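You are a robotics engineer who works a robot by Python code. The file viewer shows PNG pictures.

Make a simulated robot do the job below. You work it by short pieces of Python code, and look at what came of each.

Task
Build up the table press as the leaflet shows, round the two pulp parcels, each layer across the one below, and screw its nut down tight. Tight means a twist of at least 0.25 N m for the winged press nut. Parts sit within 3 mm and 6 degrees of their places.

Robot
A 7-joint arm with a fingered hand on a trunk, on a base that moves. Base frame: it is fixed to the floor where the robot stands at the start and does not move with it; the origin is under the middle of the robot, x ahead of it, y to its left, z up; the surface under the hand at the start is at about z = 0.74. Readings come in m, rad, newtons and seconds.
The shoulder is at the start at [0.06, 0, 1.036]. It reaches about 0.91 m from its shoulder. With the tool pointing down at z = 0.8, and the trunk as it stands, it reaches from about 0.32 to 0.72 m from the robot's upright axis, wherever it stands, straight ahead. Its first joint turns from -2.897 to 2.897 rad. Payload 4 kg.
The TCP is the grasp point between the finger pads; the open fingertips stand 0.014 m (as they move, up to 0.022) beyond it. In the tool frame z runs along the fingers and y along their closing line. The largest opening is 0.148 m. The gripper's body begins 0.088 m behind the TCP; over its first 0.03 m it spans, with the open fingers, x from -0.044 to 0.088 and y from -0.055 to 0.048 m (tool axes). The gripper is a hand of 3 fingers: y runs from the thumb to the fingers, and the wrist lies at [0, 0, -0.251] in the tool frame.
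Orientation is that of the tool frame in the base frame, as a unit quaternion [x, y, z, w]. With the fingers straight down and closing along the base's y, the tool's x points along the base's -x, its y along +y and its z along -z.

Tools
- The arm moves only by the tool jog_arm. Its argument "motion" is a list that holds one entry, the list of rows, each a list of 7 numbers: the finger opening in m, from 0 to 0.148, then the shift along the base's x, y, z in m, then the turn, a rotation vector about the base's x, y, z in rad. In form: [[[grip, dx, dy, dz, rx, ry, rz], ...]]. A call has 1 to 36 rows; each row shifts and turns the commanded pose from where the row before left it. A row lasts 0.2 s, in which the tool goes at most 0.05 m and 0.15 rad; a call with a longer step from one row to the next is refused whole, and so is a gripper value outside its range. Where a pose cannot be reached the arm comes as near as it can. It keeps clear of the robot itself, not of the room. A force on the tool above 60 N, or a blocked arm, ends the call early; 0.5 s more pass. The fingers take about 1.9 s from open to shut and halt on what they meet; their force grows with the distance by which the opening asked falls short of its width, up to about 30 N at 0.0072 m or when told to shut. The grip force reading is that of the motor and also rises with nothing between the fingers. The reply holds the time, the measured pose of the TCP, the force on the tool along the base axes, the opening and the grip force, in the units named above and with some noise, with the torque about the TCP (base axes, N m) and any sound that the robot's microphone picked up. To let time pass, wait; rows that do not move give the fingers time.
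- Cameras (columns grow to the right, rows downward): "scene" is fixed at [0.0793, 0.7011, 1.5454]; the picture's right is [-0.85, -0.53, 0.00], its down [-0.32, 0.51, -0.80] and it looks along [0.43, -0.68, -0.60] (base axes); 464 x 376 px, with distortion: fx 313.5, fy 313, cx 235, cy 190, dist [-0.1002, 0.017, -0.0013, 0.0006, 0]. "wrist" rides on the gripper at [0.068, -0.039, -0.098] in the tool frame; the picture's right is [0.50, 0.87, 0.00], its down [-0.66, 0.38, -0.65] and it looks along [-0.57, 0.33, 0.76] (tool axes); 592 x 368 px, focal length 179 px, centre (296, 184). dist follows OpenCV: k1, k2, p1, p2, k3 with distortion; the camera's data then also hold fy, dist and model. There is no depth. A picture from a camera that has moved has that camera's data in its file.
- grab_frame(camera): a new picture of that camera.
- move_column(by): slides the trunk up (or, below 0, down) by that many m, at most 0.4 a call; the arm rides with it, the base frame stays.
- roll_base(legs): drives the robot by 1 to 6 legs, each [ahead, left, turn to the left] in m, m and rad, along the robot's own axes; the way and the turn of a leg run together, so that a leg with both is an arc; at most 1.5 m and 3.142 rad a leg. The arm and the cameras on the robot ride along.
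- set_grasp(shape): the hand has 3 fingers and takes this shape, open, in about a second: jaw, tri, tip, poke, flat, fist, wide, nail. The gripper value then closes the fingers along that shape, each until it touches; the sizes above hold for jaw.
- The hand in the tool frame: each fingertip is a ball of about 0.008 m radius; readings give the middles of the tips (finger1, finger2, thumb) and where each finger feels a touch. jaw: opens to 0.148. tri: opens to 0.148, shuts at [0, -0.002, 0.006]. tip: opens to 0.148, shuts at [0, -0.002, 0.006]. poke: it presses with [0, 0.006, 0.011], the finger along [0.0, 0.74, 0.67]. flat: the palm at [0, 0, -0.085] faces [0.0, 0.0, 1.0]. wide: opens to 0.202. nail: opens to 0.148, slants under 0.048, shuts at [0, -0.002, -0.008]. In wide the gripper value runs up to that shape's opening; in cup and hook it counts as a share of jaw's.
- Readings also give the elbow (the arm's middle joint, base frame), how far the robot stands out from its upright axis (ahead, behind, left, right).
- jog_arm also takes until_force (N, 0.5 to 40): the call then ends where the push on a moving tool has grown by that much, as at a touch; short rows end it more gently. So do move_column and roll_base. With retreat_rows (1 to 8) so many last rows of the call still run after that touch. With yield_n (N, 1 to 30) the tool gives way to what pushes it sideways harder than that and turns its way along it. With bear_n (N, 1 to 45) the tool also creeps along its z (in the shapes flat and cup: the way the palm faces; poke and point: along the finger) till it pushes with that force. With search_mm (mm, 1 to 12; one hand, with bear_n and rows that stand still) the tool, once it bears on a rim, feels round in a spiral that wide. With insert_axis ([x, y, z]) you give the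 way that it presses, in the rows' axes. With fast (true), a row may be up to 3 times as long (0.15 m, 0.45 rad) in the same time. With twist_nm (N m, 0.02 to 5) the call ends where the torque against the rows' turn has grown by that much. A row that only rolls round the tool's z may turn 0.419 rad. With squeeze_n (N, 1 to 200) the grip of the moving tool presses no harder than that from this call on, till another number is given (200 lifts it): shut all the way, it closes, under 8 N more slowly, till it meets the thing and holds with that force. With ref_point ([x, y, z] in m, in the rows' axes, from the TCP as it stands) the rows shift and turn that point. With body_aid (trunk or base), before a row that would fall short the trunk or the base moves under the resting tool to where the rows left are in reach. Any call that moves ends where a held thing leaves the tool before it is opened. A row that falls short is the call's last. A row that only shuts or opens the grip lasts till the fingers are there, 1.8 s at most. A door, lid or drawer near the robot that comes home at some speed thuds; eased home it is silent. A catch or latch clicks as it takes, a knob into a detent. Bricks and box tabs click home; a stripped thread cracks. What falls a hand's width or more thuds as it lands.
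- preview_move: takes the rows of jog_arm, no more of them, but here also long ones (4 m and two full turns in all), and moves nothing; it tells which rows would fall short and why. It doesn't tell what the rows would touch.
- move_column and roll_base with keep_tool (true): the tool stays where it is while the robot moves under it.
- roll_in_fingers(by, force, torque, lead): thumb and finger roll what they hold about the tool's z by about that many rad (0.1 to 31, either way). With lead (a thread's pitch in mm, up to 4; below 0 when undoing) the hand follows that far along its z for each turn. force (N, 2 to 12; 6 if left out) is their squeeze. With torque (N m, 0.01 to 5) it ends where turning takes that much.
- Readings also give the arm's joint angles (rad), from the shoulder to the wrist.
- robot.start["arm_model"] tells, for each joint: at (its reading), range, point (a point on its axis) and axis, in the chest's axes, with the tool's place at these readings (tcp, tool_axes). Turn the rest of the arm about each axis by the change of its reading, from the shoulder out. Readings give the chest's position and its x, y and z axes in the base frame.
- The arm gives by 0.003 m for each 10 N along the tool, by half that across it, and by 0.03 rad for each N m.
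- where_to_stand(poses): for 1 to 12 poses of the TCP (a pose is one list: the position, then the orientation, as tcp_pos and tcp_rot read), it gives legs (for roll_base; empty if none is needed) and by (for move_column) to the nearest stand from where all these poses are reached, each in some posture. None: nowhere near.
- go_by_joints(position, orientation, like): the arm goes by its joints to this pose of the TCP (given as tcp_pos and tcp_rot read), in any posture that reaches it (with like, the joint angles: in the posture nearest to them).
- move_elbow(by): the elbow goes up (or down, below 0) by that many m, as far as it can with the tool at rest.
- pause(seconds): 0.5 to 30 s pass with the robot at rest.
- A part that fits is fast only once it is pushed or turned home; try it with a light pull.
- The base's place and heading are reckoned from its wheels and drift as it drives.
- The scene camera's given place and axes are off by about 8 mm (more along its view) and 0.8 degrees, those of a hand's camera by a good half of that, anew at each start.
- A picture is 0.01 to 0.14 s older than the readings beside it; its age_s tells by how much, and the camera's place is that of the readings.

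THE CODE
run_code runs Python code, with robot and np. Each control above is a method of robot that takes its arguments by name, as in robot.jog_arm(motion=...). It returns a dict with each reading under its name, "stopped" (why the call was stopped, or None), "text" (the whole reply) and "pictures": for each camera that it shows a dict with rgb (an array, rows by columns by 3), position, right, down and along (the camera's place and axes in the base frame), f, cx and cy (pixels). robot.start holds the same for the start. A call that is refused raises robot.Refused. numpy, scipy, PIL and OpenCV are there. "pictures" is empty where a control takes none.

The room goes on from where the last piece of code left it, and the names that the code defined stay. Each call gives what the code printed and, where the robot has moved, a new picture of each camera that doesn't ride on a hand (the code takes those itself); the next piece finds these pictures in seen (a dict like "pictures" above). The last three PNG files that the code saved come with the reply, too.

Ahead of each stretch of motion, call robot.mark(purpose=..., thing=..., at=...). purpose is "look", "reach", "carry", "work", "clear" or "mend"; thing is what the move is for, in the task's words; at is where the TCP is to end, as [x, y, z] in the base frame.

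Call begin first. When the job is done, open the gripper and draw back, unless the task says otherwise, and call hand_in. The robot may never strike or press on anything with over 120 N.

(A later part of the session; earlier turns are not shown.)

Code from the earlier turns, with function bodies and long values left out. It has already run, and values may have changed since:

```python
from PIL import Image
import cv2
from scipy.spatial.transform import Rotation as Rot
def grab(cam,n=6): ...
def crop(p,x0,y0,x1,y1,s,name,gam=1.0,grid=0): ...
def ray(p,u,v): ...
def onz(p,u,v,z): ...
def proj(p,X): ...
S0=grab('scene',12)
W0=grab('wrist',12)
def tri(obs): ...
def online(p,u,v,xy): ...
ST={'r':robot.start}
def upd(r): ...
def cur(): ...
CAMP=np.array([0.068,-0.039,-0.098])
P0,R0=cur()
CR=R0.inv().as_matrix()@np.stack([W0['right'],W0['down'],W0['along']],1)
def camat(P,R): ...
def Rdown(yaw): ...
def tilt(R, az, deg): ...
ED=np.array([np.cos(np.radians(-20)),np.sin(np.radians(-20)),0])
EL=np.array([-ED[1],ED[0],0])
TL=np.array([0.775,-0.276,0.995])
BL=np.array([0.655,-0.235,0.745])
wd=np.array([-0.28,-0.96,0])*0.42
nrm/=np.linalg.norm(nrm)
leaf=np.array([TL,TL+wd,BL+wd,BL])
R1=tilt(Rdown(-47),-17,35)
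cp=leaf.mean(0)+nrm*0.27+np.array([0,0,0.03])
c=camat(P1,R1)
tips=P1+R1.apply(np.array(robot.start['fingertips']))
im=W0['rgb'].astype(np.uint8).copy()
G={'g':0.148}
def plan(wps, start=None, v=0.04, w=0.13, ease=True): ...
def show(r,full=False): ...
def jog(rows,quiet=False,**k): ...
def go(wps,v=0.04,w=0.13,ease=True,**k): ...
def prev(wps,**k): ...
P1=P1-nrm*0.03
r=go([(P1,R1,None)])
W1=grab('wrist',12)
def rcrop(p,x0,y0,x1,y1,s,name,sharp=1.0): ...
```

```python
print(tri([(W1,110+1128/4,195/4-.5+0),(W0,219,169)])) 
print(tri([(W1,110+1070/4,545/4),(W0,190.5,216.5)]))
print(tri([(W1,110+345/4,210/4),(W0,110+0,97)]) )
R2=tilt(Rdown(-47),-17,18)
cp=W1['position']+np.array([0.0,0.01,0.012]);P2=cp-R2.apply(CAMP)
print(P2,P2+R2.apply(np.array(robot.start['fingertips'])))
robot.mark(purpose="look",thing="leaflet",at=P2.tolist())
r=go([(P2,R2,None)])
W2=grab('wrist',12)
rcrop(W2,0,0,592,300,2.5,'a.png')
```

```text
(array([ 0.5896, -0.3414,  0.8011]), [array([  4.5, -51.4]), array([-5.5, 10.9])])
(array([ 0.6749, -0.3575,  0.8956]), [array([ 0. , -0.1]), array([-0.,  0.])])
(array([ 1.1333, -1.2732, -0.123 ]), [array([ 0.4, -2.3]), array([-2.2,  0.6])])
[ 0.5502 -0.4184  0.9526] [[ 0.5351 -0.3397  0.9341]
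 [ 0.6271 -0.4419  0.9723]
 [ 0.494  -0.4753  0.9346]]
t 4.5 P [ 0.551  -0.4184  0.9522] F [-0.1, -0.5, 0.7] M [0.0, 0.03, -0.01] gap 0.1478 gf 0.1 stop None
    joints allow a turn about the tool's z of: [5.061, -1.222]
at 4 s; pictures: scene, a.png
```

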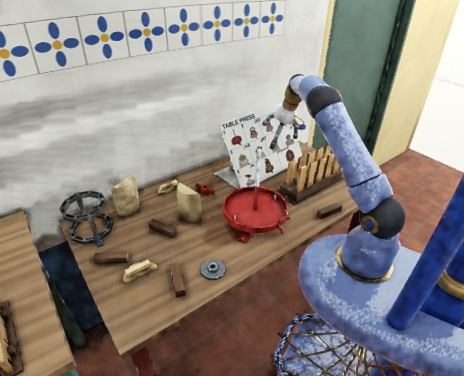

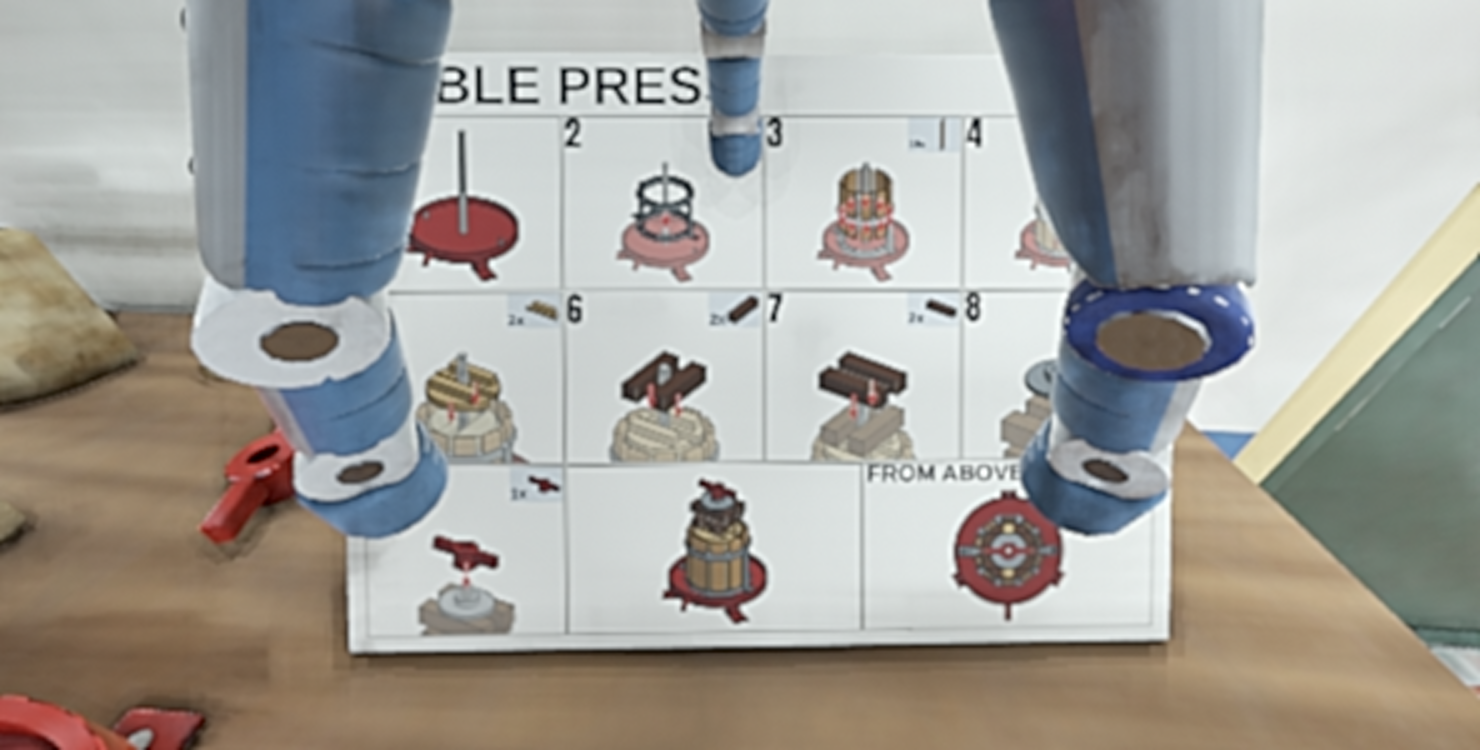

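```python
rcrop(W2,155,45,220,115,14,'a.png')
rcrop(W2,270,45,435,170,8,'b.png')
rcrop(W1,125,0,205,45,16,'c.png',sharp=1.5)
```

```text
at 4 s; pictures: a.png, b.png, c.png
```

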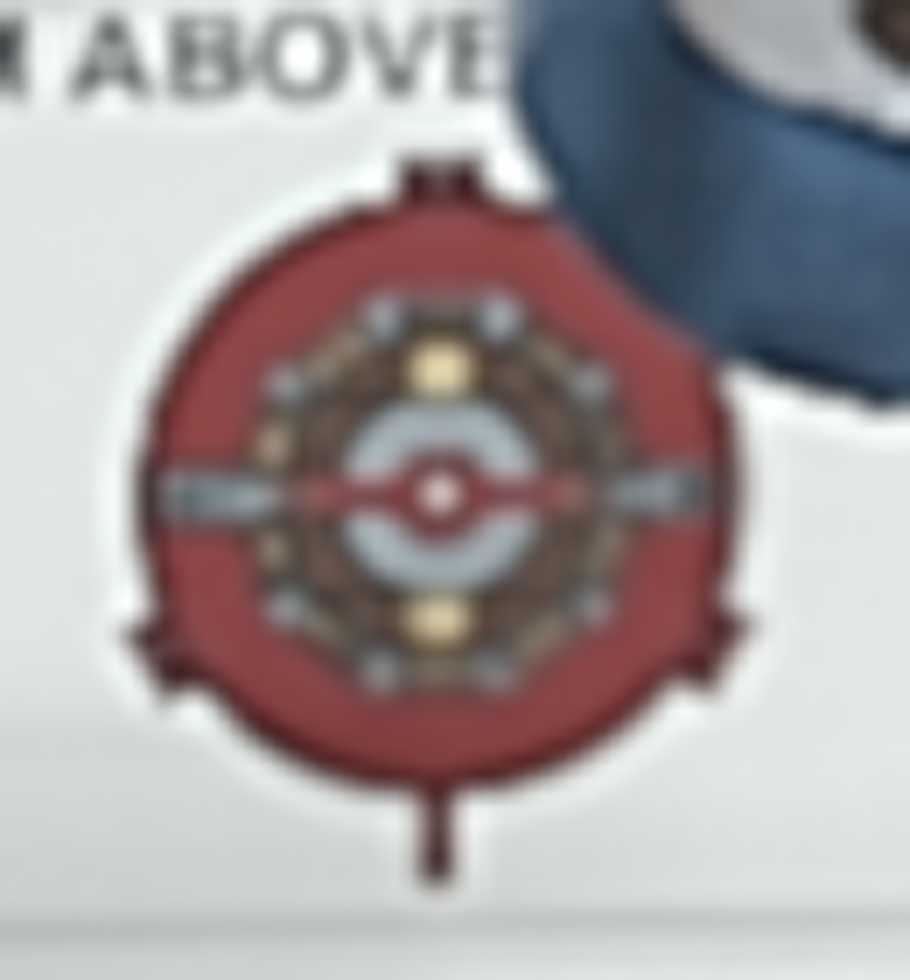

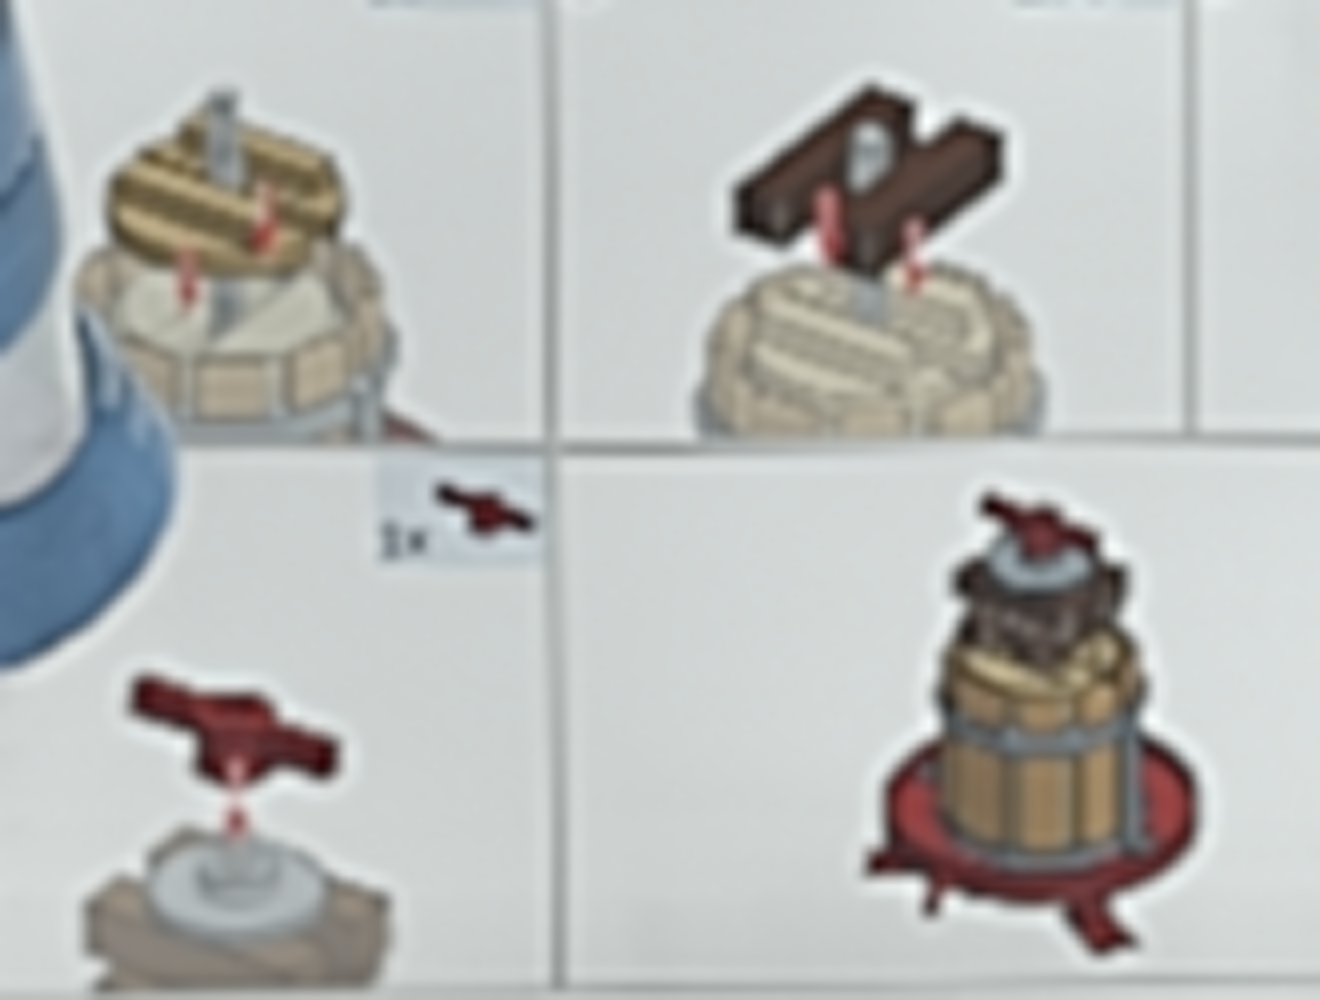

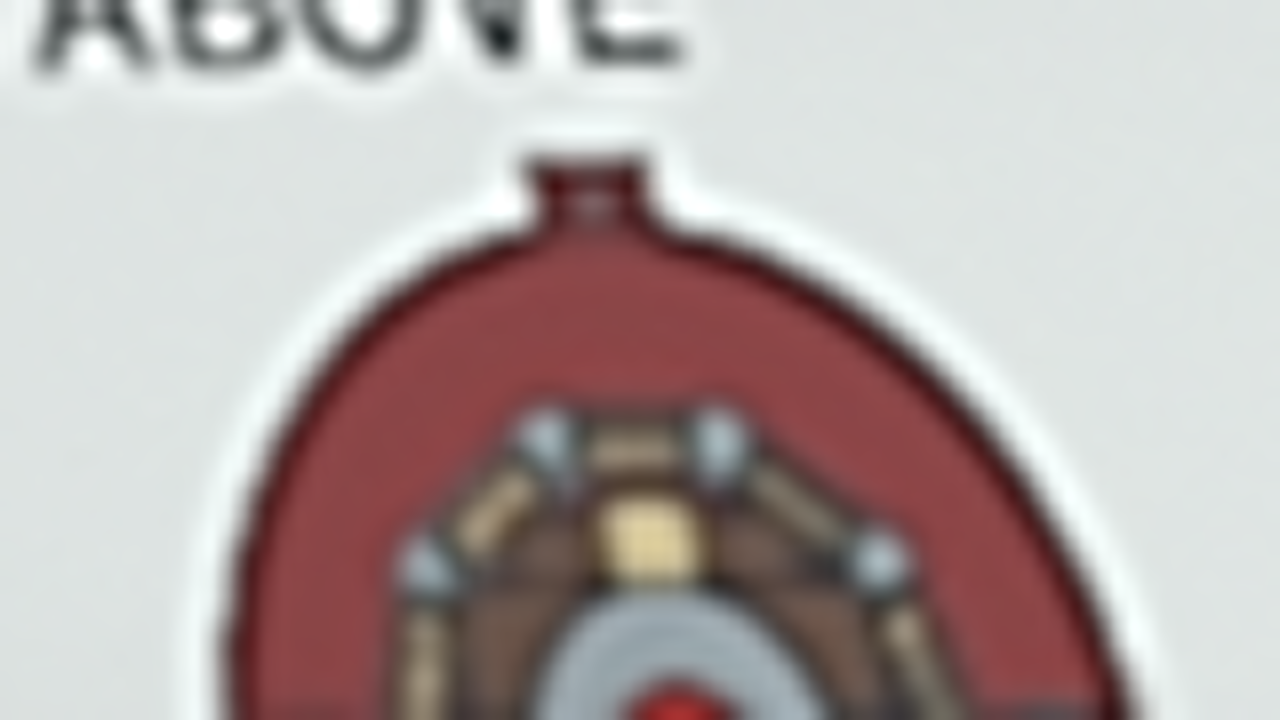

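```python
_grab=grab
def grab(cam,n=10):
    rs=[robot.grab_frame(camera=cam) for i in range(n)]
    ps=[r['pictures'][cam] for r in rs]
    p=dict(ps[-1]); p['rgb']=np.mean([q['rgb'].astype(np.float32) for q in ps],0)
    for k in ('position','right','down','along'):
        p[k]=np.mean([q[k] for q in ps],0)
    p['sd']=np.std([q['position'] for q in ps],0)
    p['r']=ST['r']
    return p
r=robot.grab_frame(camera='wrist');print([k for k in r],r['text'])
robot.mark(purpose="reach",thing="hoop cage",at=[0.47,-0.30,1.04])
r=go([([0.47,-0.30,1.04],Rdown(-80),None)])
W3=grab('wrist');print(W3['sd'])
crop(W3,0,0,592,368,2.5,'a.png',grid=20)
r=go([([0.50,-0.08,1.11],Rdown(-100),None)])
W4=grab('wrist')
crop(W4,0,0,592,368,2.5,'b.png',grid=20)
```

```text
['stopped', 'text', 'taken', 'pictures'] taken
t 6.6 P [ 0.4705 -0.2995  1.0387] F [-0.2, 0.8, -0.1] M [0.01, -0.06, -0.01] gap 0.1478 gf 0.0 stop None
    joints allow a turn about the tool's z of: [4.538, -2.094]
[0. 0. 0.]
t 8.6 P [ 0.4988 -0.0781  1.1125] F [-0.4, 0.5, 0.4] M [-0.01, 0.0, 0.01] gap 0.1478 gf 0.1 stop None
    joints allow a turn about the tool's z of: [3.665, -2.793]
at 9 s; pictures: scene, a.png, b.png
```

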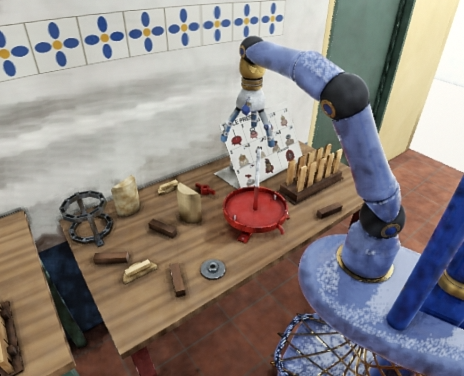

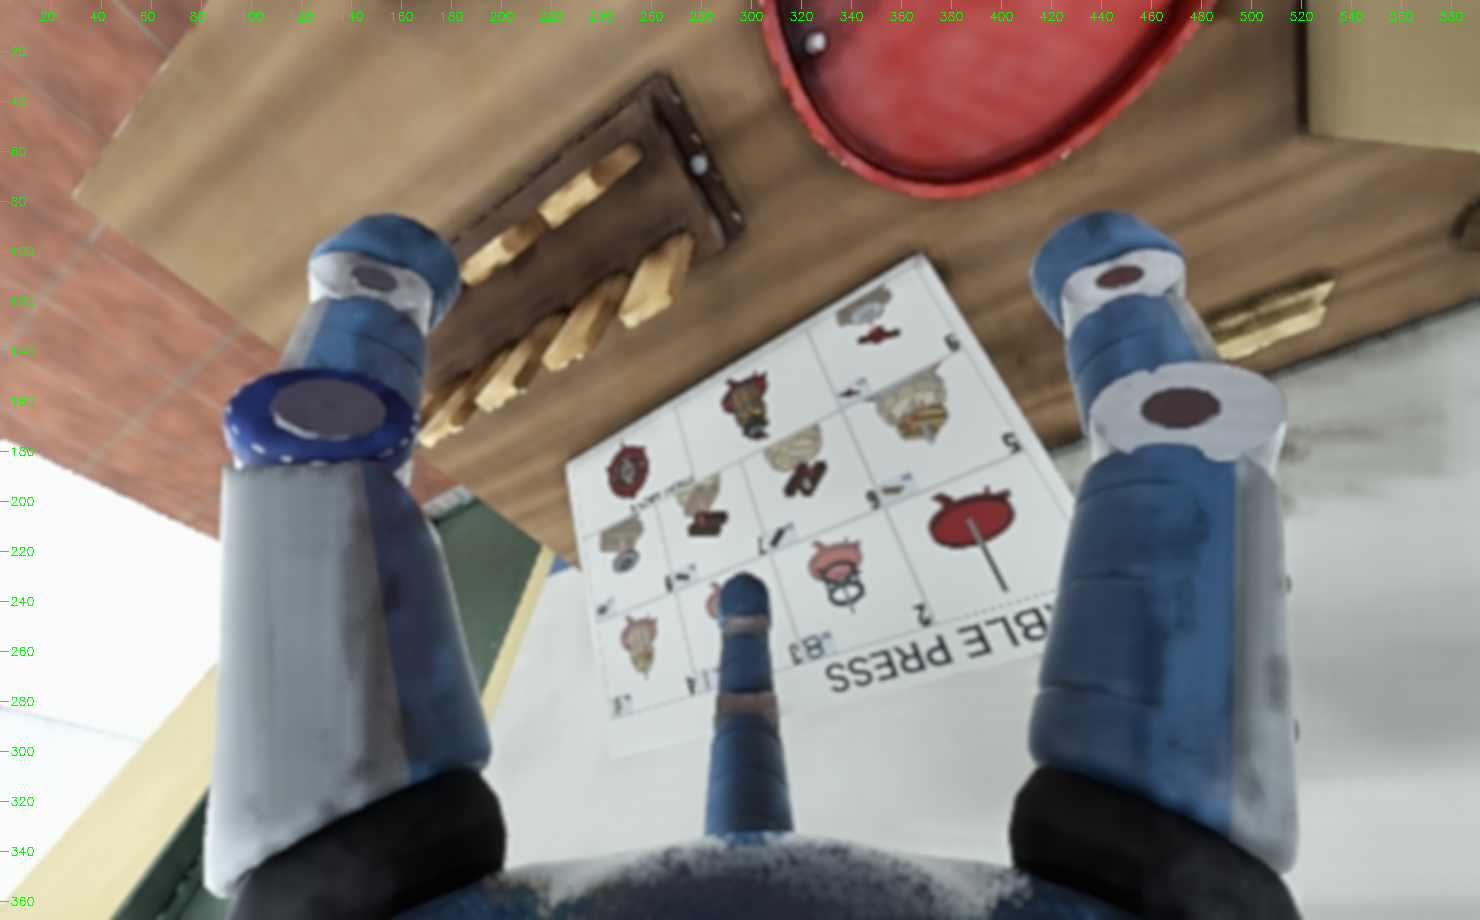

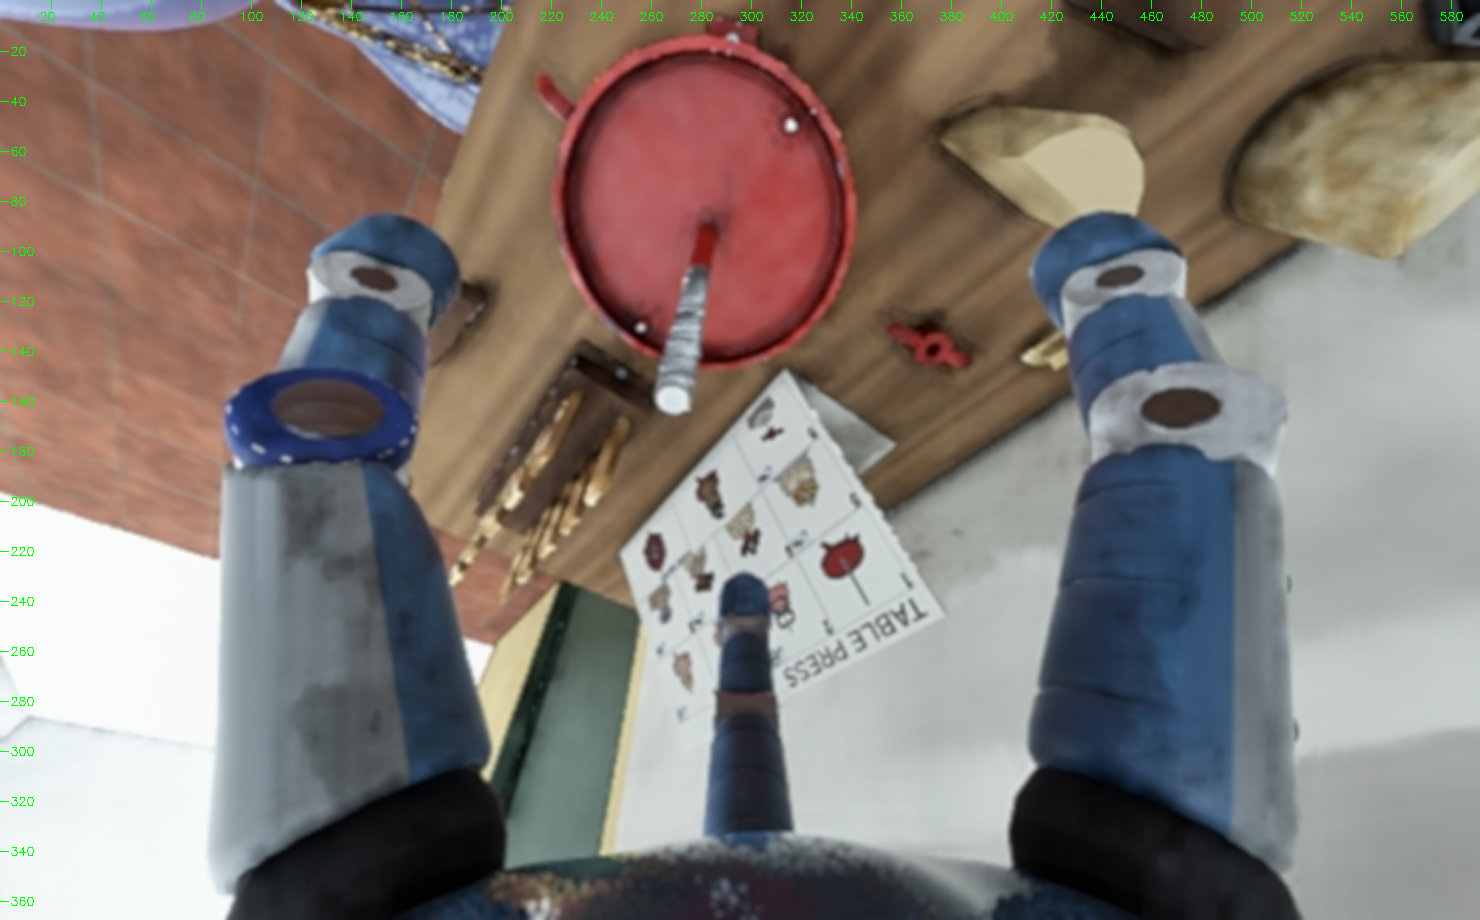

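```python
from scipy.optimize import least_squares
def camR(p):
    M=np.stack([p['right'],p['down'],p['along']],1);return Rot.from_matrix(M)
for W in (W3,W4):
    Pm=np.array(W['r']['tcp_pos']);Rm=Rot.from_quat(W['r']['tcp_rot'])
    print(Rm.inv().apply(W['position']-Pm),(Rm.inv()*camR(W)).as_matrix().T.ravel())
BLx,e=tri([(W0,247,186),(W2,450.7,38.3),(W3,367,100.5),(W4,314,146.5)]);print(BLx,e)
BRx,e=tri([(W0,111,96.5),(W2,123.5,43.5),(W3,226,185),(W4,247,220)]);print(BRx,e)
TLx,e=tri([(W0,197,271),(W4,377.5,245.5)]);print(TLx,e)
def rect(p,O,ex,ey,w,h,res):
    xs,ys=np.meshgrid(np.arange(int(w/res))*res,np.arange(int(h/res))*res)
    X=O+xs[...,None]*ex+ys[...,None]*ey
    uv=proj(p,X.reshape(-1,3)).reshape(*xs.shape,2).astype(np.float32)
    im=cv2.remap(p['rgb'].astype(np.float32),uv[...,0],uv[...,1],cv2.INTER_CUBIC)
    im[((X-p['position'])@p['along'])<=0]=0
    return im,uv
ex=(BRx-BLx)/np.linalg.norm(BRx-BLx);ey=BLx-TLx;ey-=ex*(ey@ex);H=np.linalg.norm(ey);ey/=H;O=BLx-ey*H
print(np.linalg.norm(BRx-BLx),H)
ims=[rect(W,O,ex,ey,.44,.31,.001)[0] for W in (W0,W1,W2,W3,W4,S0)]
Image.fromarray(np.clip(np.vstack([np.hstack(ims[:3]),np.hstack(ims[3:])]),0,255).astype(np.uint8)).save('a.png')
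```

```text
[ 0.0677 -0.0393 -0.1001] [ 0.5007  0.8656 -0.0011 -0.655   0.378  -0.6543 -0.5659  0.3283  0.7562]
[ 0.0667 -0.0374 -0.0984] [ 0.4993  0.8664 -0.001  -0.6559  0.3773 -0.6539 -0.5661  0.3271  0.7566]
[ 0.6077 -0.2305  0.746 ] [array([ 1.3, -0.7]), array([-1.4,  4.9]), array([0.2, 1. ]), array([-1.1,  0.1])]
[ 0.4859 -0.6316  0.7522] [array([ 2.7, -0.5]), array([2.2, 3.6]), array([-0.7,  0.6]), array([-0.2,  0.3])]
[ 0.7601 -0.2777  1.0067] [array([ 0.4, -0.5]), array([0.3, 0.8])]
0.4191915082527517 0.30564767986064934
at 9 s; pictures: a.png
```

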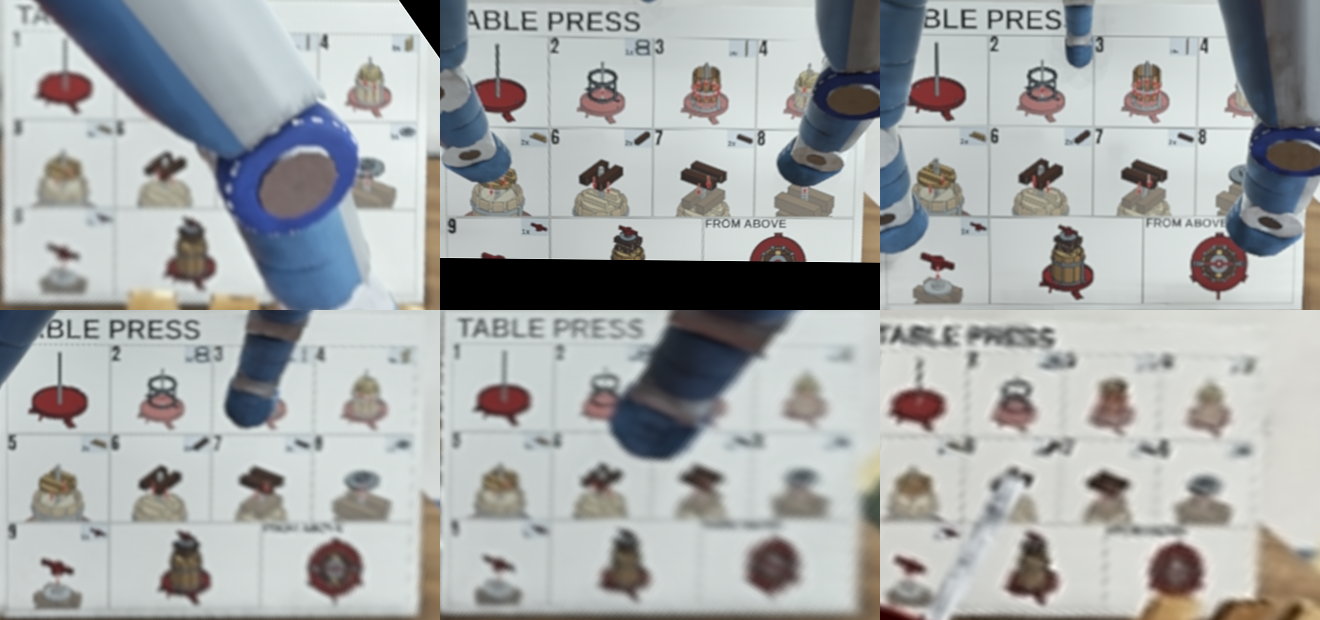

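```python
views=dict(W0=W0,W1=W1,W2=W2,W3=W3,W4=W4,S0=S0)
rc={k:rect(W,O,ex,ey,.44,.31,.001) for k,W in views.items()}
def gray(a): return a.mean(2).astype(np.float32)
def match(ref,im,x,y,h=24,s=18,blur=1.5):
    A=cv2.GaussianBlur(gray(ref),(0,0),blur);B=cv2.GaussianBlur(gray(im),(0,0),blur)
    A=np.pad(A,60,mode='edge');B=np.pad(B,60,mode='edge');x+=60;y+=60
    T=A[y-h:y+h+1,x-h:x+h+1];Sx=B[y-h-s:y+h+s+1,x-h-s:x+h+s+1]
    m=cv2.matchTemplate(Sx,T,cv2.TM_CCOEFF_NORMED);j,i=np.unravel_index(m.argmax(),m.shape)
    if min(i,j)==0 or max(i,j)==2*s: return None
    dx=.5*(m[j,i-1]-m[j,i+1])/(m[j,i-1]-2*m[j,i]+m[j,i+1]);dy=.5*(m[j-1,i]-m[j+1,i])/(m[j-1,i]-2*m[j,i]+m[j+1,i])
    return x-60+i-s+dx,y-60+j-s+dy,m[j,i]
pts={'p1':(58,92,30),'p2':(162,92,30),'p4':(365,92,30),'p5':(58,182,28),'p6':(162,180,28),'p7':(262,180,28),'p8':(365,185,28),'p9':(58,268,28),'pf':(185,258,36),'pt':(333,260,34),'n2':(114,42,14),'n6':(114,133,13),'n7':(210,133,15),'T':(150,20,20),'k9':(95,220,12)}
tracks={}
for n,(x,y,h) in pts.items():
    tr=[]
    for k in views:
        m=(x,y,1) if k=='W3' else match(rc['W3'][0],rc[k][0],x,y,h)
        if m and m[2]>0.9:
            tr.append((k,*proj(views[k],O+ex*m[0]*.001+ey*m[1]*.001)[0]))
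    tracks[n]=tr;print(n,[t[0] for t in tr])
def blob(p,u,v,r=3,ch=2,sign=1):
    a=p['rgb'][...,ch]*sign
    for it in range(3):
        x0,y0=int(round(u)),int(round(v));w=a[y0-r:y0+r+1,x0-r:x0+r+1].astype(float);w=np.clip(w-(w.max()*.5+np.median(w)*.5),0,None)
        ys,xs=np.mgrid[y0-r:y0+r+1,x0-r:x0+r+1];u,v=(w*xs).sum()/w.sum(),(w*ys).sum()/w.sum()
    return u,v
def sheet(items,name,h=12,s=12,cols=5,gam=.8):
    out=[]
    for p,u,v in items:
        M=np.array([[s,0,(h-u)*s],[0,s,(h-v)*s]],float)
        a=cv2.warpAffine((255*(np.clip(p['rgb'],0,255)/255)**gam).astype(np.float32),M,(2*h*s,2*h*s),flags=cv2.INTER_CUBIC);a=np.clip(a,0,255).astype(np.uint8).copy()
        cv2.drawMarker(a,(h*s,h*s),(0,255,0),0,10,1);cv2.putText(a,'%.1f,%.1f'%(u,v),(3,14),0,.5,(0,255,0),1);out.append(a)
    while len(out)%cols: out.append(out[0]*0)
    Image.fromarray(np.vstack([np.hstack(out[i:i+cols]) for i in range(0,len(out),cols)])).save(name)
cand=[(W0,269.7,166),(W3,325.5,16),(W4,255.7,130),(S0,274.5,194.5),(W0,310.5,202.5),(W4,315.8,49.3),(S0,234.3,215),(W0,245.3,138.5),(W3,279,65),(W4,247.5,148),(W4,268.7,159),(S0,258.5,148.5),(W0,284.5,142),(W4,292,14.5),(S0,242,238)]
sheet([(p,*blob(p,u,v)) if i not in(10,11) else (p,u,v) for i,(p,u,v) in enumerate(cand)],'a.png')
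```

```text
p1 ['W0', 'W2', 'W3', 'W4']
p2 ['W1', 'W2', 'W3']
p4 ['W0', 'W3', 'W4']
p5 ['W0', 'W2', 'W3', 'W4']
p6 ['W0', 'W1', 'W2', 'W3', 'W4']
p7 ['W1', 'W2', 'W3', 'W4']
p8 ['W3', 'W4']
p9 ['W0', 'W2', 'W3', 'W4']
pf ['W0', 'W2', 'W3', 'W4']
pt ['W3', 'W4']
n2 ['W1', 'W2', 'W3', 'W4']
n6 ['W0', 'W1', 'W2', 'W3', 'W4']
n7 ['W1', 'W2', 'W3']
T ['W1', 'W2', 'W3', 'W4']
k9 ['W0', 'W1', 'W2', 'W3', 'W4']
at 9 s; pictures: a.png
```

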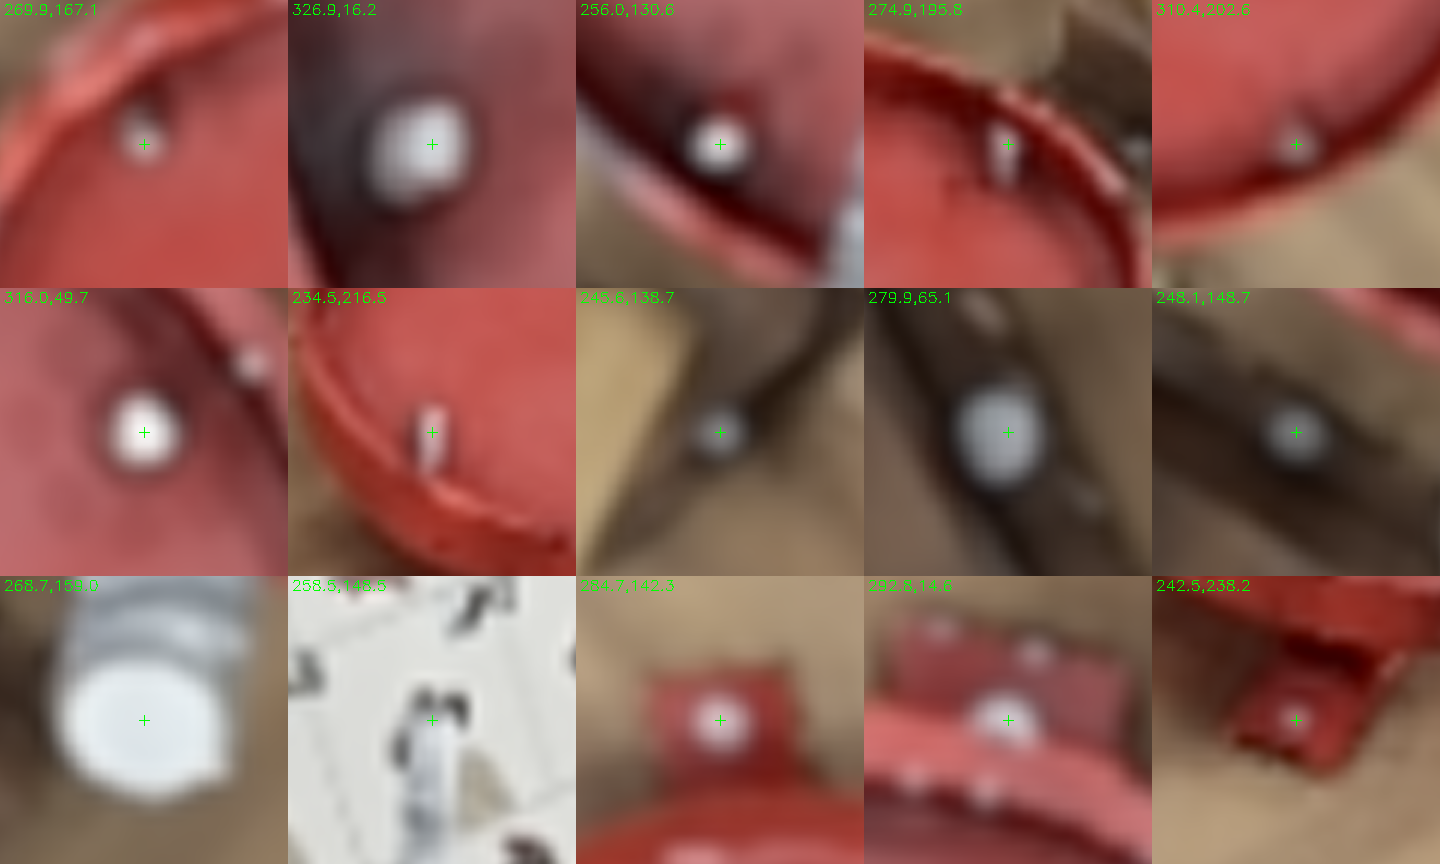

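```python
tracks['pinA']=[('W0',269.9,167.1),('W3',326.9,16.0),('W4',255.9,130.6)]
tracks['pinB']=[('W0',310.4,202.8),('W4',316.0,49.7)]
tracks['rs']=[('W0',245.5,138.7),('W3',279.3,65.4),('W4',248.1,148.7)]
def corr(p,x,half=0.5):
    q=dict(p);Rc=camR(p);q['position']=p['position']+Rc.apply(x[:3]);M=(Rc*Rot.from_rotvec(x[3:6])).as_matrix()
    q['right'],q['down'],q['along']=M.T;q['f']=p['f']*(1+x[6])
    if 'dist' not in p: q['cx']=p['cx']-half;q['cy']=p['cy']-half
    return q
def BA(tracks,views,half=0.5,fprior=0.003,x0=None):
    names=[n for n in tracks if len(tracks[n])>=2]
    X0=np.array([tri([(views[k],u,v) for k,u,v in tracks[n]])[0] for n in names])
    def res(z):
        vs={k:corr(views[k],z[:7],half) for k in views if k[0]!='S'};X=z[7:].reshape(-1,3);o=[]
        for n,x in zip(names,X):
            for k,u,v in tracks[n]: o+=list((proj(vs[k],x)[0]-[u,v])/0.25)
        return np.r_[o,z[:3]/.004,z[3:6]/.007,z[6]/fprior]
    s=least_squares(res,np.r_[np.zeros(7),X0.ravel()],loss='soft_l1',x_scale=1e-3)
    C=np.linalg.inv(s.jac.T@s.jac)
    print('x',s.x[:7],'sd',np.sqrt(np.diag(C))[:7],'rms px',0.25*np.sqrt(np.mean(s.fun[:-7]**2)))
    return s.x[:7],dict(zip(names,s.x[7:].reshape(-1,3)))
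for half in (0,.5):
    XC,PT=BA(tracks,views,half)
for n in ('pinA','pinB','rs'): print(n,PT[n])
print(np.linalg.norm(PT['pinA']-PT['pinB']),(PT['pinA']+PT['pinB'])/2)
```

```text
x [-0.0027  0.0054  0.0062  0.0056  0.0017  0.0085  0.0001] sd [0.0007 0.0008 0.0006 0.0013 0.0013 0.0014 0.0025] rms px 0.0904841732357492
x [-0.0034  0.005   0.0065  0.0072  0.0001  0.0099 -0.0002] sd [0.0007 0.0008 0.0006 0.0013 0.0013 0.0014 0.0025] rms px 0.09468921513630052
pinA [ 0.4473 -0.2084  0.8146]
pinB [ 0.5182 -0.0243  0.8121]
rs [ 0.4335 -0.3012  0.7514]
0.1973237595352329 [ 0.4828 -0.1164  0.8133]
at 9 s; pictures: none, as the robot has not moved
```

```python
def grab(cam,n=8):
    rs=[robot.grab_frame(camera=cam) for i in range(n)]
    ps=[r['pictures'][cam] for r in rs]
    p=dict(ps[-1]); p['rgb']=np.mean([q['rgb'].astype(np.float32) for q in ps],0);p['r']=ST['r']
    return p
def F(p): return corr(p,XS if 'dist' in p else XC)
MS=[]
for W in (W3,W4):
    Pm=np.array(W['r']['tcp_pos']);Rm=Rot.from_quat(W['r']['tcp_rot']);MS.append((Rm.inv().apply(W['position']-Pm),(Rm.inv()*camR(W))))
# nominal mount: radius .078 at -30 deg, looking 40.9 deg inward
a=np.radians(40.9);e1=np.array([np.cos(np.radians(-30)),np.sin(np.radians(-30)),0]);zt=np.array([0,0,1.])
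al=-e1*np.sin(a)+zt*np.cos(a);rt=np.array([.5,np.sqrt(.75),0]);CRn=Rot.from_matrix(np.stack([rt,np.cross(al,rt),al],1));print(CRn.as_matrix().T)
CAMP=np.array([0.0678,-0.0391,-0.0983])
def tcp_of(W):
    R=camR(W)*CRn.inv();return W['position']-R.apply(CAMP),R
for W,Pm in ((W0,[.2107,-.2559,1.1402]),(W1,[0.5653,-0.4323,0.974]),(W2,[0.551,-0.4184,0.9522]),(W3,W3['r']['tcp_pos']),(W4,W4['r']['tcp_pos'])): print(tcp_of(W)[0]-Pm)
def draw(p,polys,box,s,name,gam=.8,grid=0,pts=None):
    x0,y0,x1,y1=[int(b) for b in box];x0=max(x0,0);y0=max(y0,0)
    a=crop(p,x0,y0,x1,y1,s,None,gam=gam,grid=grid)
    for i,L in enumerate(polys):
        uv=(proj(p,L)-[x0-.5,y0-.5])*s-.5
        if len(uv)==1: cv2.drawMarker(a,tuple(np.round(uv[0]).astype(int).tolist()),(0,255,0),0,8,1)
        else: cv2.polylines(a,[np.round(uv*8).astype(np.int32)],False,(0,255,0),1,cv2.LINE_AA,3)
    if name: Image.fromarray(a).save(name)
    return a
def circ(c,r,n=48,R=None):
    t=np.linspace(0,2*np.pi,n+1);X=np.stack([r*np.cos(t),r*np.sin(t),0*t],1)
    return np.array(c)+(X if R is None else R.apply(X))
def ball(p,c,r):
    d=c-p['position'];d/=np.linalg.norm(d);R=Rot.align_vectors([d],[[0,0,1]])[0];return circ(c,r,R=R)
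w=F(W4);P,R=tcp_of(W4)
tips=P+R.apply(np.array(robot.start['fingertips']))
ROD=(PT['pinA']+PT['pinB'])/2
print('rod top',online(w,268.7,159.5,ROD[:2]),'foot',online(F(W0),291.7,182,ROD[:2]))
rt_=online(w,268.7,159.5,ROD[:2])
draw(w,[ball(w,t,.008) for t in tips]+[circ([*ROD[:2],rt_[2]],.007),circ([*ROD[:2],.794],.007),circ([*ROD[:2],.794],.112),circ([*ROD[:2],.812],.118)],(100,0,500,280),3.5,'a.png')
```

```text
[[ 0.5     0.866   0.    ]
 [-0.6546  0.3779 -0.6547]
 [-0.567   0.3274  0.7559]]
[0.0009 0.     0.0011]
[-0.0001  0.     -0.0006]
[-0.0009  0.0003  0.0009]
[-0.0001  0.0001  0.0017]
[ 0.0014 -0.0013 -0.    ]
rod top [ 0.4815 -0.1165  1.0552] foot [ 0.4833 -0.1174  0.7909]
at 9 s; pictures: a.png
```

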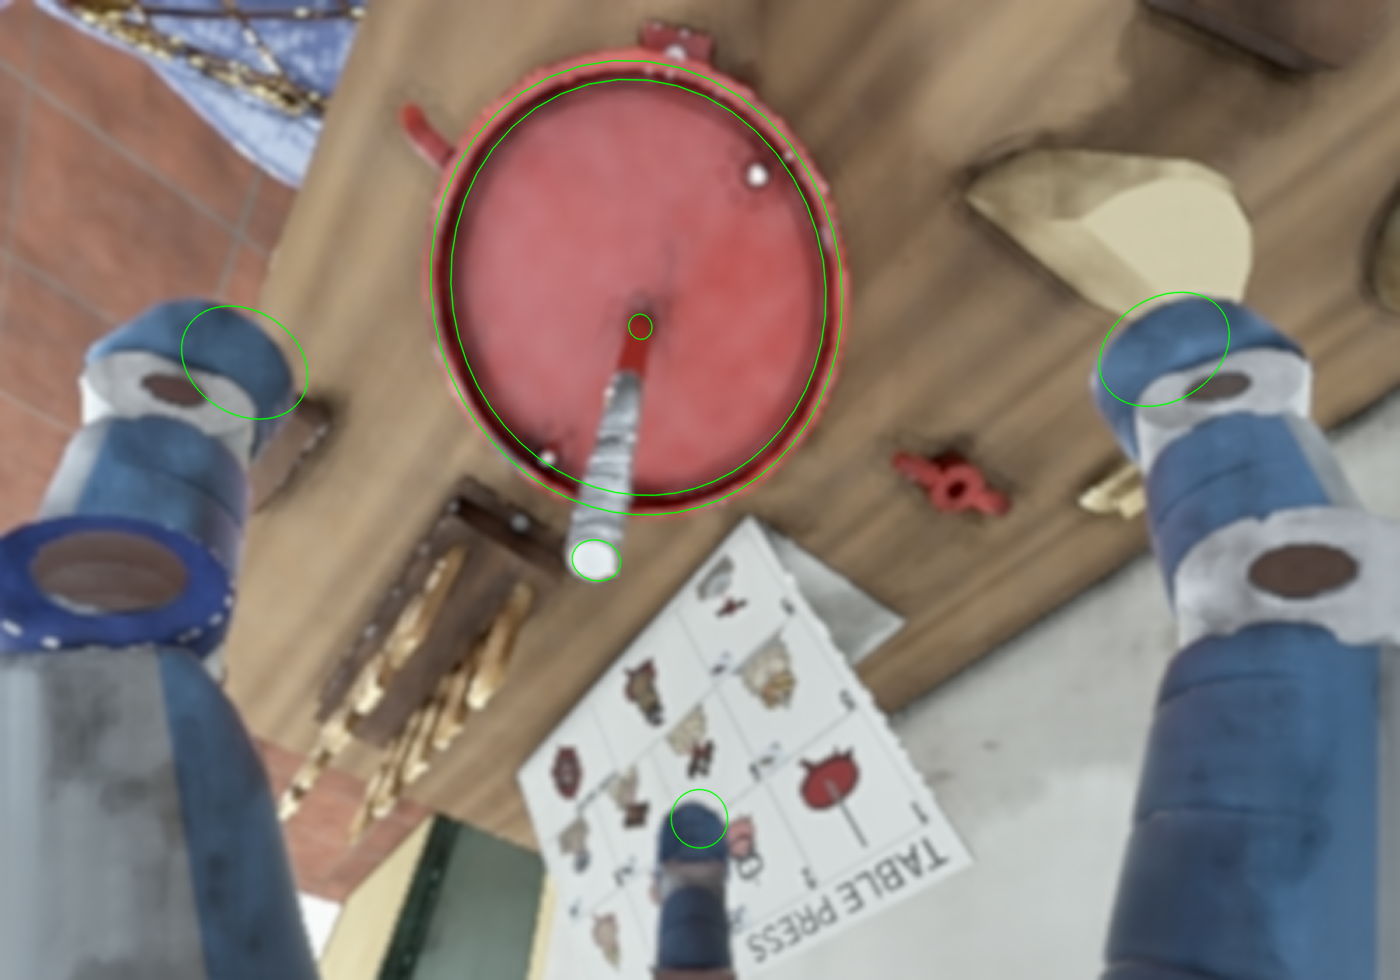

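```python
Wm=dict(W4);Wm['rgb']=np.mean([W['rgb'] for W in (W0,W1,W2,W3,W4)],0)
def darkc(p,u,v,rx,ry):
    g=p['rgb'][...,2];w=g[v-ry:v+ry+1,u-rx:u+rx+1];ys,xs=np.mgrid[v-ry:v+ry+1,u-rx:u+rx+1]
    from scipy import ndimage as ni
    th=(g[v,u]+np.percentile(w,85))/2;lab,_=ni.label(w<th);m=lab==lab[ry,rx];return xs[m].mean(),ys[m].mean(),m.sum()
dl=darkc(Wm,149,110,13,7);dr=darkc(Wm,447,110,13,7);print(dl,dr)
for row in (240,255,270,290,310,325):
    g=W2['rgb'][row,275:325].mean(1);th=(g[:5].mean()+g[20:28].mean())/2;d=np.abs(np.diff(g));a=d[:24];b=d[24:]
    def pk(a): 
        i=a.argmax();s=slice(max(i-2,0),i+3);return (a[s]*np.arange(len(a))[s]).sum()/a[s].sum()
    print(row,275.5+pk(a),275.5+24+pk(b),275.5+12+(pk(a)+pk(b))/2)
```

```text
(np.float64(149.53488372093022), np.float64(111.10852713178295), np.int64(129)) (np.float64(447.43650793650795), np.float64(110.15079365079364), np.int64(126))
240 286.44856115107916 307.4713834616144 296.95997230634674
255 290.3744094488189 307.2279683377309 298.8011888932749
270 287.7845376263572 322.04126766985866 304.9129026481079
290 284.7926452410383 311.5229287679609 298.1577870044996
310 283.75868603916615 314.00761200521964 298.8831490221929
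325 282.4220338983051 315.96656434992326 299.1942991241142
at 9 s; pictures: none, as the robot has not moved
```

```python
def symres(x):
    nom=dict(position=np.zeros(3),right=np.eye(3)[0],down=np.eye(3)[1],along=np.eye(3)[2],f=178.6,cx=296.,cy=184.)
    c=corr(nom,x);o=[]
    for u,v,dep in ((297.6,240,.182),(298.2,290,.150),(298.9,310,.14),(299.2,325,.13)):
        d=ray(c,u,v);X=c['position']+d*dep/d[2];o.append(X[0]/.0005)
    d1=ray(c,*dl[:2]);d2=ray(c,*dr[:2]);X1=c['position']+d1*.074/d1[2];X2=c['position']+d2*.074/d2[2]
    o+=[(X1[0]+X2[0])/2/.0004,(X1[1]-X2[1])/.0005]
    return np.array(o)
def BA(tracks,views,fprior=0.002):
    names=[n for n in tracks if len(tracks[n])>=2]
    X0=np.array([tri([(views[k],u,v) for k,u,v in tracks[n]])[0] for n in names])
    def res(z):
        vs={k:corr(views[k],z[:7]) for k in views if k[0]!='S'};X=z[7:].reshape(-1,3);o=[]
        for n,x in zip(names,X):
            for k,u,v in tracks[n]: o+=list((proj(vs[k],x)[0]-[u,v])/0.2)
        return np.r_[o,symres(z[:7]),z[:3]/.005,z[3:6]/.007,z[6]/fprior]
    s=least_squares(res,np.r_[np.zeros(7),X0.ravel()],loss='soft_l1',x_scale=1e-3)
    C=np.linalg.inv(s.jac.T@s.jac)
    print('x',s.x[:7],'sd',np.sqrt(np.diag(C))[:7],'rms px',0.2*np.sqrt(np.mean(s.fun[:-13]**2)),s.fun[-13:-7])
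    return s.x[:7],dict(zip(names,s.x[7:].reshape(-1,3)))
XC,PT=BA(tracks,views)
ROD=(PT['pinA']+PT['pinB'])/2;print(PT['pinA'],PT['pinB'],ROD,PT['rs'])
w0,w1,w2,w3,w4=[F(W) for W in (W0,W1,W2,W3,W4)]
rtop=online(w4,268.7,159.5,ROD[:2]);print(rtop)
nutc,e=tri([(w4,373,139.3),(w0,255,217)]);print('nut',nutc,e)
BLx,e=tri([(w0,247,186),(w2,450.7,38.3),(w3,367,100.5),(w4,314,146.5)]);print(BLx,e)
tc,e=tri([(w0,22.5,120),(w3,219,216.5),(w4,222,231.5)]);print('table corner',tc,e)
tc2,e=tri([(w3,28.5,78),(w0,0,0)]);
fb,e=tri([(w4,358,177),(w0,0,0)])
sheet([(S0,*proj(S0,x)[0]) for x in (PT['pinA'],PT['pinB'],rtop,nutc,tc)],'a.png')
```

```text
x [-0.0017  0.0055  0.0067  0.0087 -0.0019  0.0072  0.0002] sd [0.0003 0.0007 0.0005 0.001  0.0008 0.0008 0.0018] rms px 0.11296282144863119 [-0.6784 -0.765  -0.0783 -0.0421 -1.2499 -1.1745]
[ 0.4478 -0.2081  0.8145] [ 0.5186 -0.0241  0.8111] [ 0.4832 -0.1161  0.8128] [ 0.4338 -0.3011  0.7514]
[ 0.4828 -0.1162  1.0557]
nut [ 0.7445 -0.1493  0.7657] [array([-0.3, -0.9]), array([-0.6,  0.4])]
[ 0.61   -0.2335  0.748 ] [array([-0. , -0.4]), array([-0.4,  0.7]), array([ 1. , -0.2]), array([-0.4,  0.1])]
table corner [ 0.4529 -0.5684  0.9173] [array([58.8,  1.7]), array([-21.1,  -1.7]), array([ 6.7, 17.8])]
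at 9 s; pictures: a.png
```

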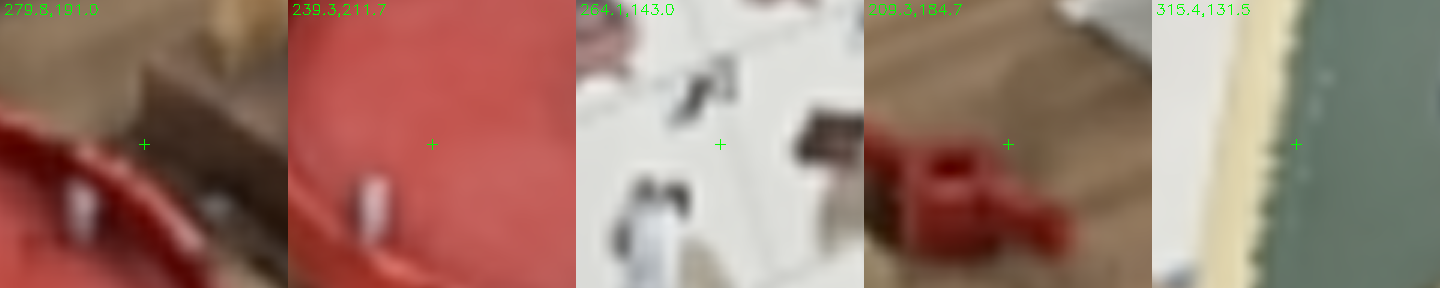

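```python
SOBS=[(PT['pinA'],274.6,194.7),(PT['pinB'],234.5,215.0),(rtop,258.5,148.5),(nutc,204.7,186.7),(PT['rs'],285.7,196)]
for n in ('p1','p2','p4','p5','p7','p8','p9','pf','pt'):
    x,y,h=pts[n];m=match(rc['W3'][0],rc['S0'][0],x,y,h,s=22,blur=3)
    if m and m[2]>.8: SOBS.append((PT[n],*proj(S0,O+ex*m[0]*.001+ey*m[1]*.001)[0]))
def fitS():
    def res(x):
        c=corr(S0,np.r_[x,0]);return np.r_[np.concatenate([(proj(c,X)[0]-[u,v])/.4 for X,u,v in SOBS]),x[:3]/[.008,.008,.012],x[3:]/.014]
    s=least_squares(res,np.zeros(6),x_scale=1e-3,loss='soft_l1');print(s.x,np.round(s.fun[:-6]*.4,1));return np.r_[s.x,0]
XS=fitS();s0=F(S0)
def Rz(d): return Rot.from_euler('z',d,degrees=True)
CG=dict(ro=.0835,ri=.067,H=.105,h=.014,hb=.008,lug=.0985,lw=.012)
def cage_polys(c,R,g=None):
    g=g or CG;t=np.radians(np.arange(11)*36);u=np.stack([np.cos(t),np.sin(t),0*t],1);L=[]
    for r,z in ((g['ro'],g['H']),(g['ri'],g['H']),(g['ro'],g['H']-g['h']),(g['ro'],0),(g['ri'],g['hb'])): L.append(u*r+[0,0,z])
    for s in (1,-1):
        L.append(circ([s*g['lug'],0,.004],.004,12));e=g['lug']+.011
        L.append(np.array([[s*g['ro'],g['lw'],.004],[s*e,g['lw'],.004],[s*e,-g['lw'],.004],[s*g['ro'],-g['lw'],.004]]))
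    return [np.array(c)+R.apply(l) for l in L]
TZ=0.745
cb=onz(s0,91,227,TZ+.005);lug=onz(s0,99.5,242.5,TZ+.004);print(cb,lug,np.linalg.norm(cb-lug),online(s0,82.5,204,cb[:2]))
caz=np.degrees(np.arctan2(*(cb-lug)[1::-1]));print(caz)
draw(s0,cage_polys([*cb[:2],TZ],Rz(caz)),(50,180,125,255),12,'a.png',grid=5)
crop(s0,50,180,125,255,12,'b.png',gam=.6,grid=5)
for uv in [(120,355),(60,221),(384,185),(298,141)]: X=onz(s0,*uv,TZ);print(X,X@ED,X@EL)
for uv in [(320,75),(355,100),(315,30),(303,35),(330,0)]: print(uv,[onz(w0,*uv,z)[:2] for z in (.1,.3,.45)])
for uv in [(297,313),(275,358),(281,376),(310,313)]: print(uv,[onz(s0,*uv,z)[:2] for z in (.1,.3,.45)])
```

```text
[ 0.0032 -0.0177 -0.0134 -0.0037  0.0129 -0.003 ] [-0.2 -0.2 -0.3  0.1  0.3 -0.6  0.   1.   0.  -0.1  0.3  0.1]
[0.9748 0.2687 0.75  ] [0.8833 0.3033 0.749 ] 0.09783186686759274 [0.9748 0.2686 0.8633]
-20.70582600844097
[0.5174 0.5439 0.745 ] 0.3001673464696427 0.6880531355483679
[1.1135 0.3134 0.745 ] 0.9391947120129326 0.675353746051908
[ 0.0854 -0.6268  0.745 ] 0.2946263205080928 -0.559812982626618
[ 0.5834 -0.7989  0.745 ] 0.8214853887648924 -0.5511666488420671
(320, 75) [array([ 0.2428, -0.0826]), array([ 0.2269, -0.1194]), array([ 0.2149, -0.147 ])]
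(355, 100) [array([0.2461, 0.1738]), array([0.2296, 0.0919]), array([0.2172, 0.0305])]
(315, 30) [array([ 0.0994, -0.2113]), array([ 0.1087, -0.2255]), array([ 0.1156, -0.2361])]
(303, 35) [array([ 0.144, -0.252]), array([ 0.1454, -0.2591]), array([ 0.1465, -0.2644])]
(330, 0) [array([-0.0185, -0.2095]), array([ 0.0115, -0.2241]), array([ 0.034 , -0.2349])]
(297, 313) [array([ 0.2555, -0.2286]), array([ 0.2311, -0.1022]), array([ 0.2128, -0.0073])]
(275, 358) [array([0.2481, 0.0424]), array([0.2247, 0.1319]), array([0.2072, 0.1991])]
(281, 376) [array([0.1884, 0.102 ]), array([0.1732, 0.1834]), array([0.1617, 0.2445])]
(310, 313) [array([ 0.1971, -0.2637]), array([ 0.1807, -0.1324]), array([ 0.1684, -0.034 ])]
at 9 s; pictures: a.png, b.png
```

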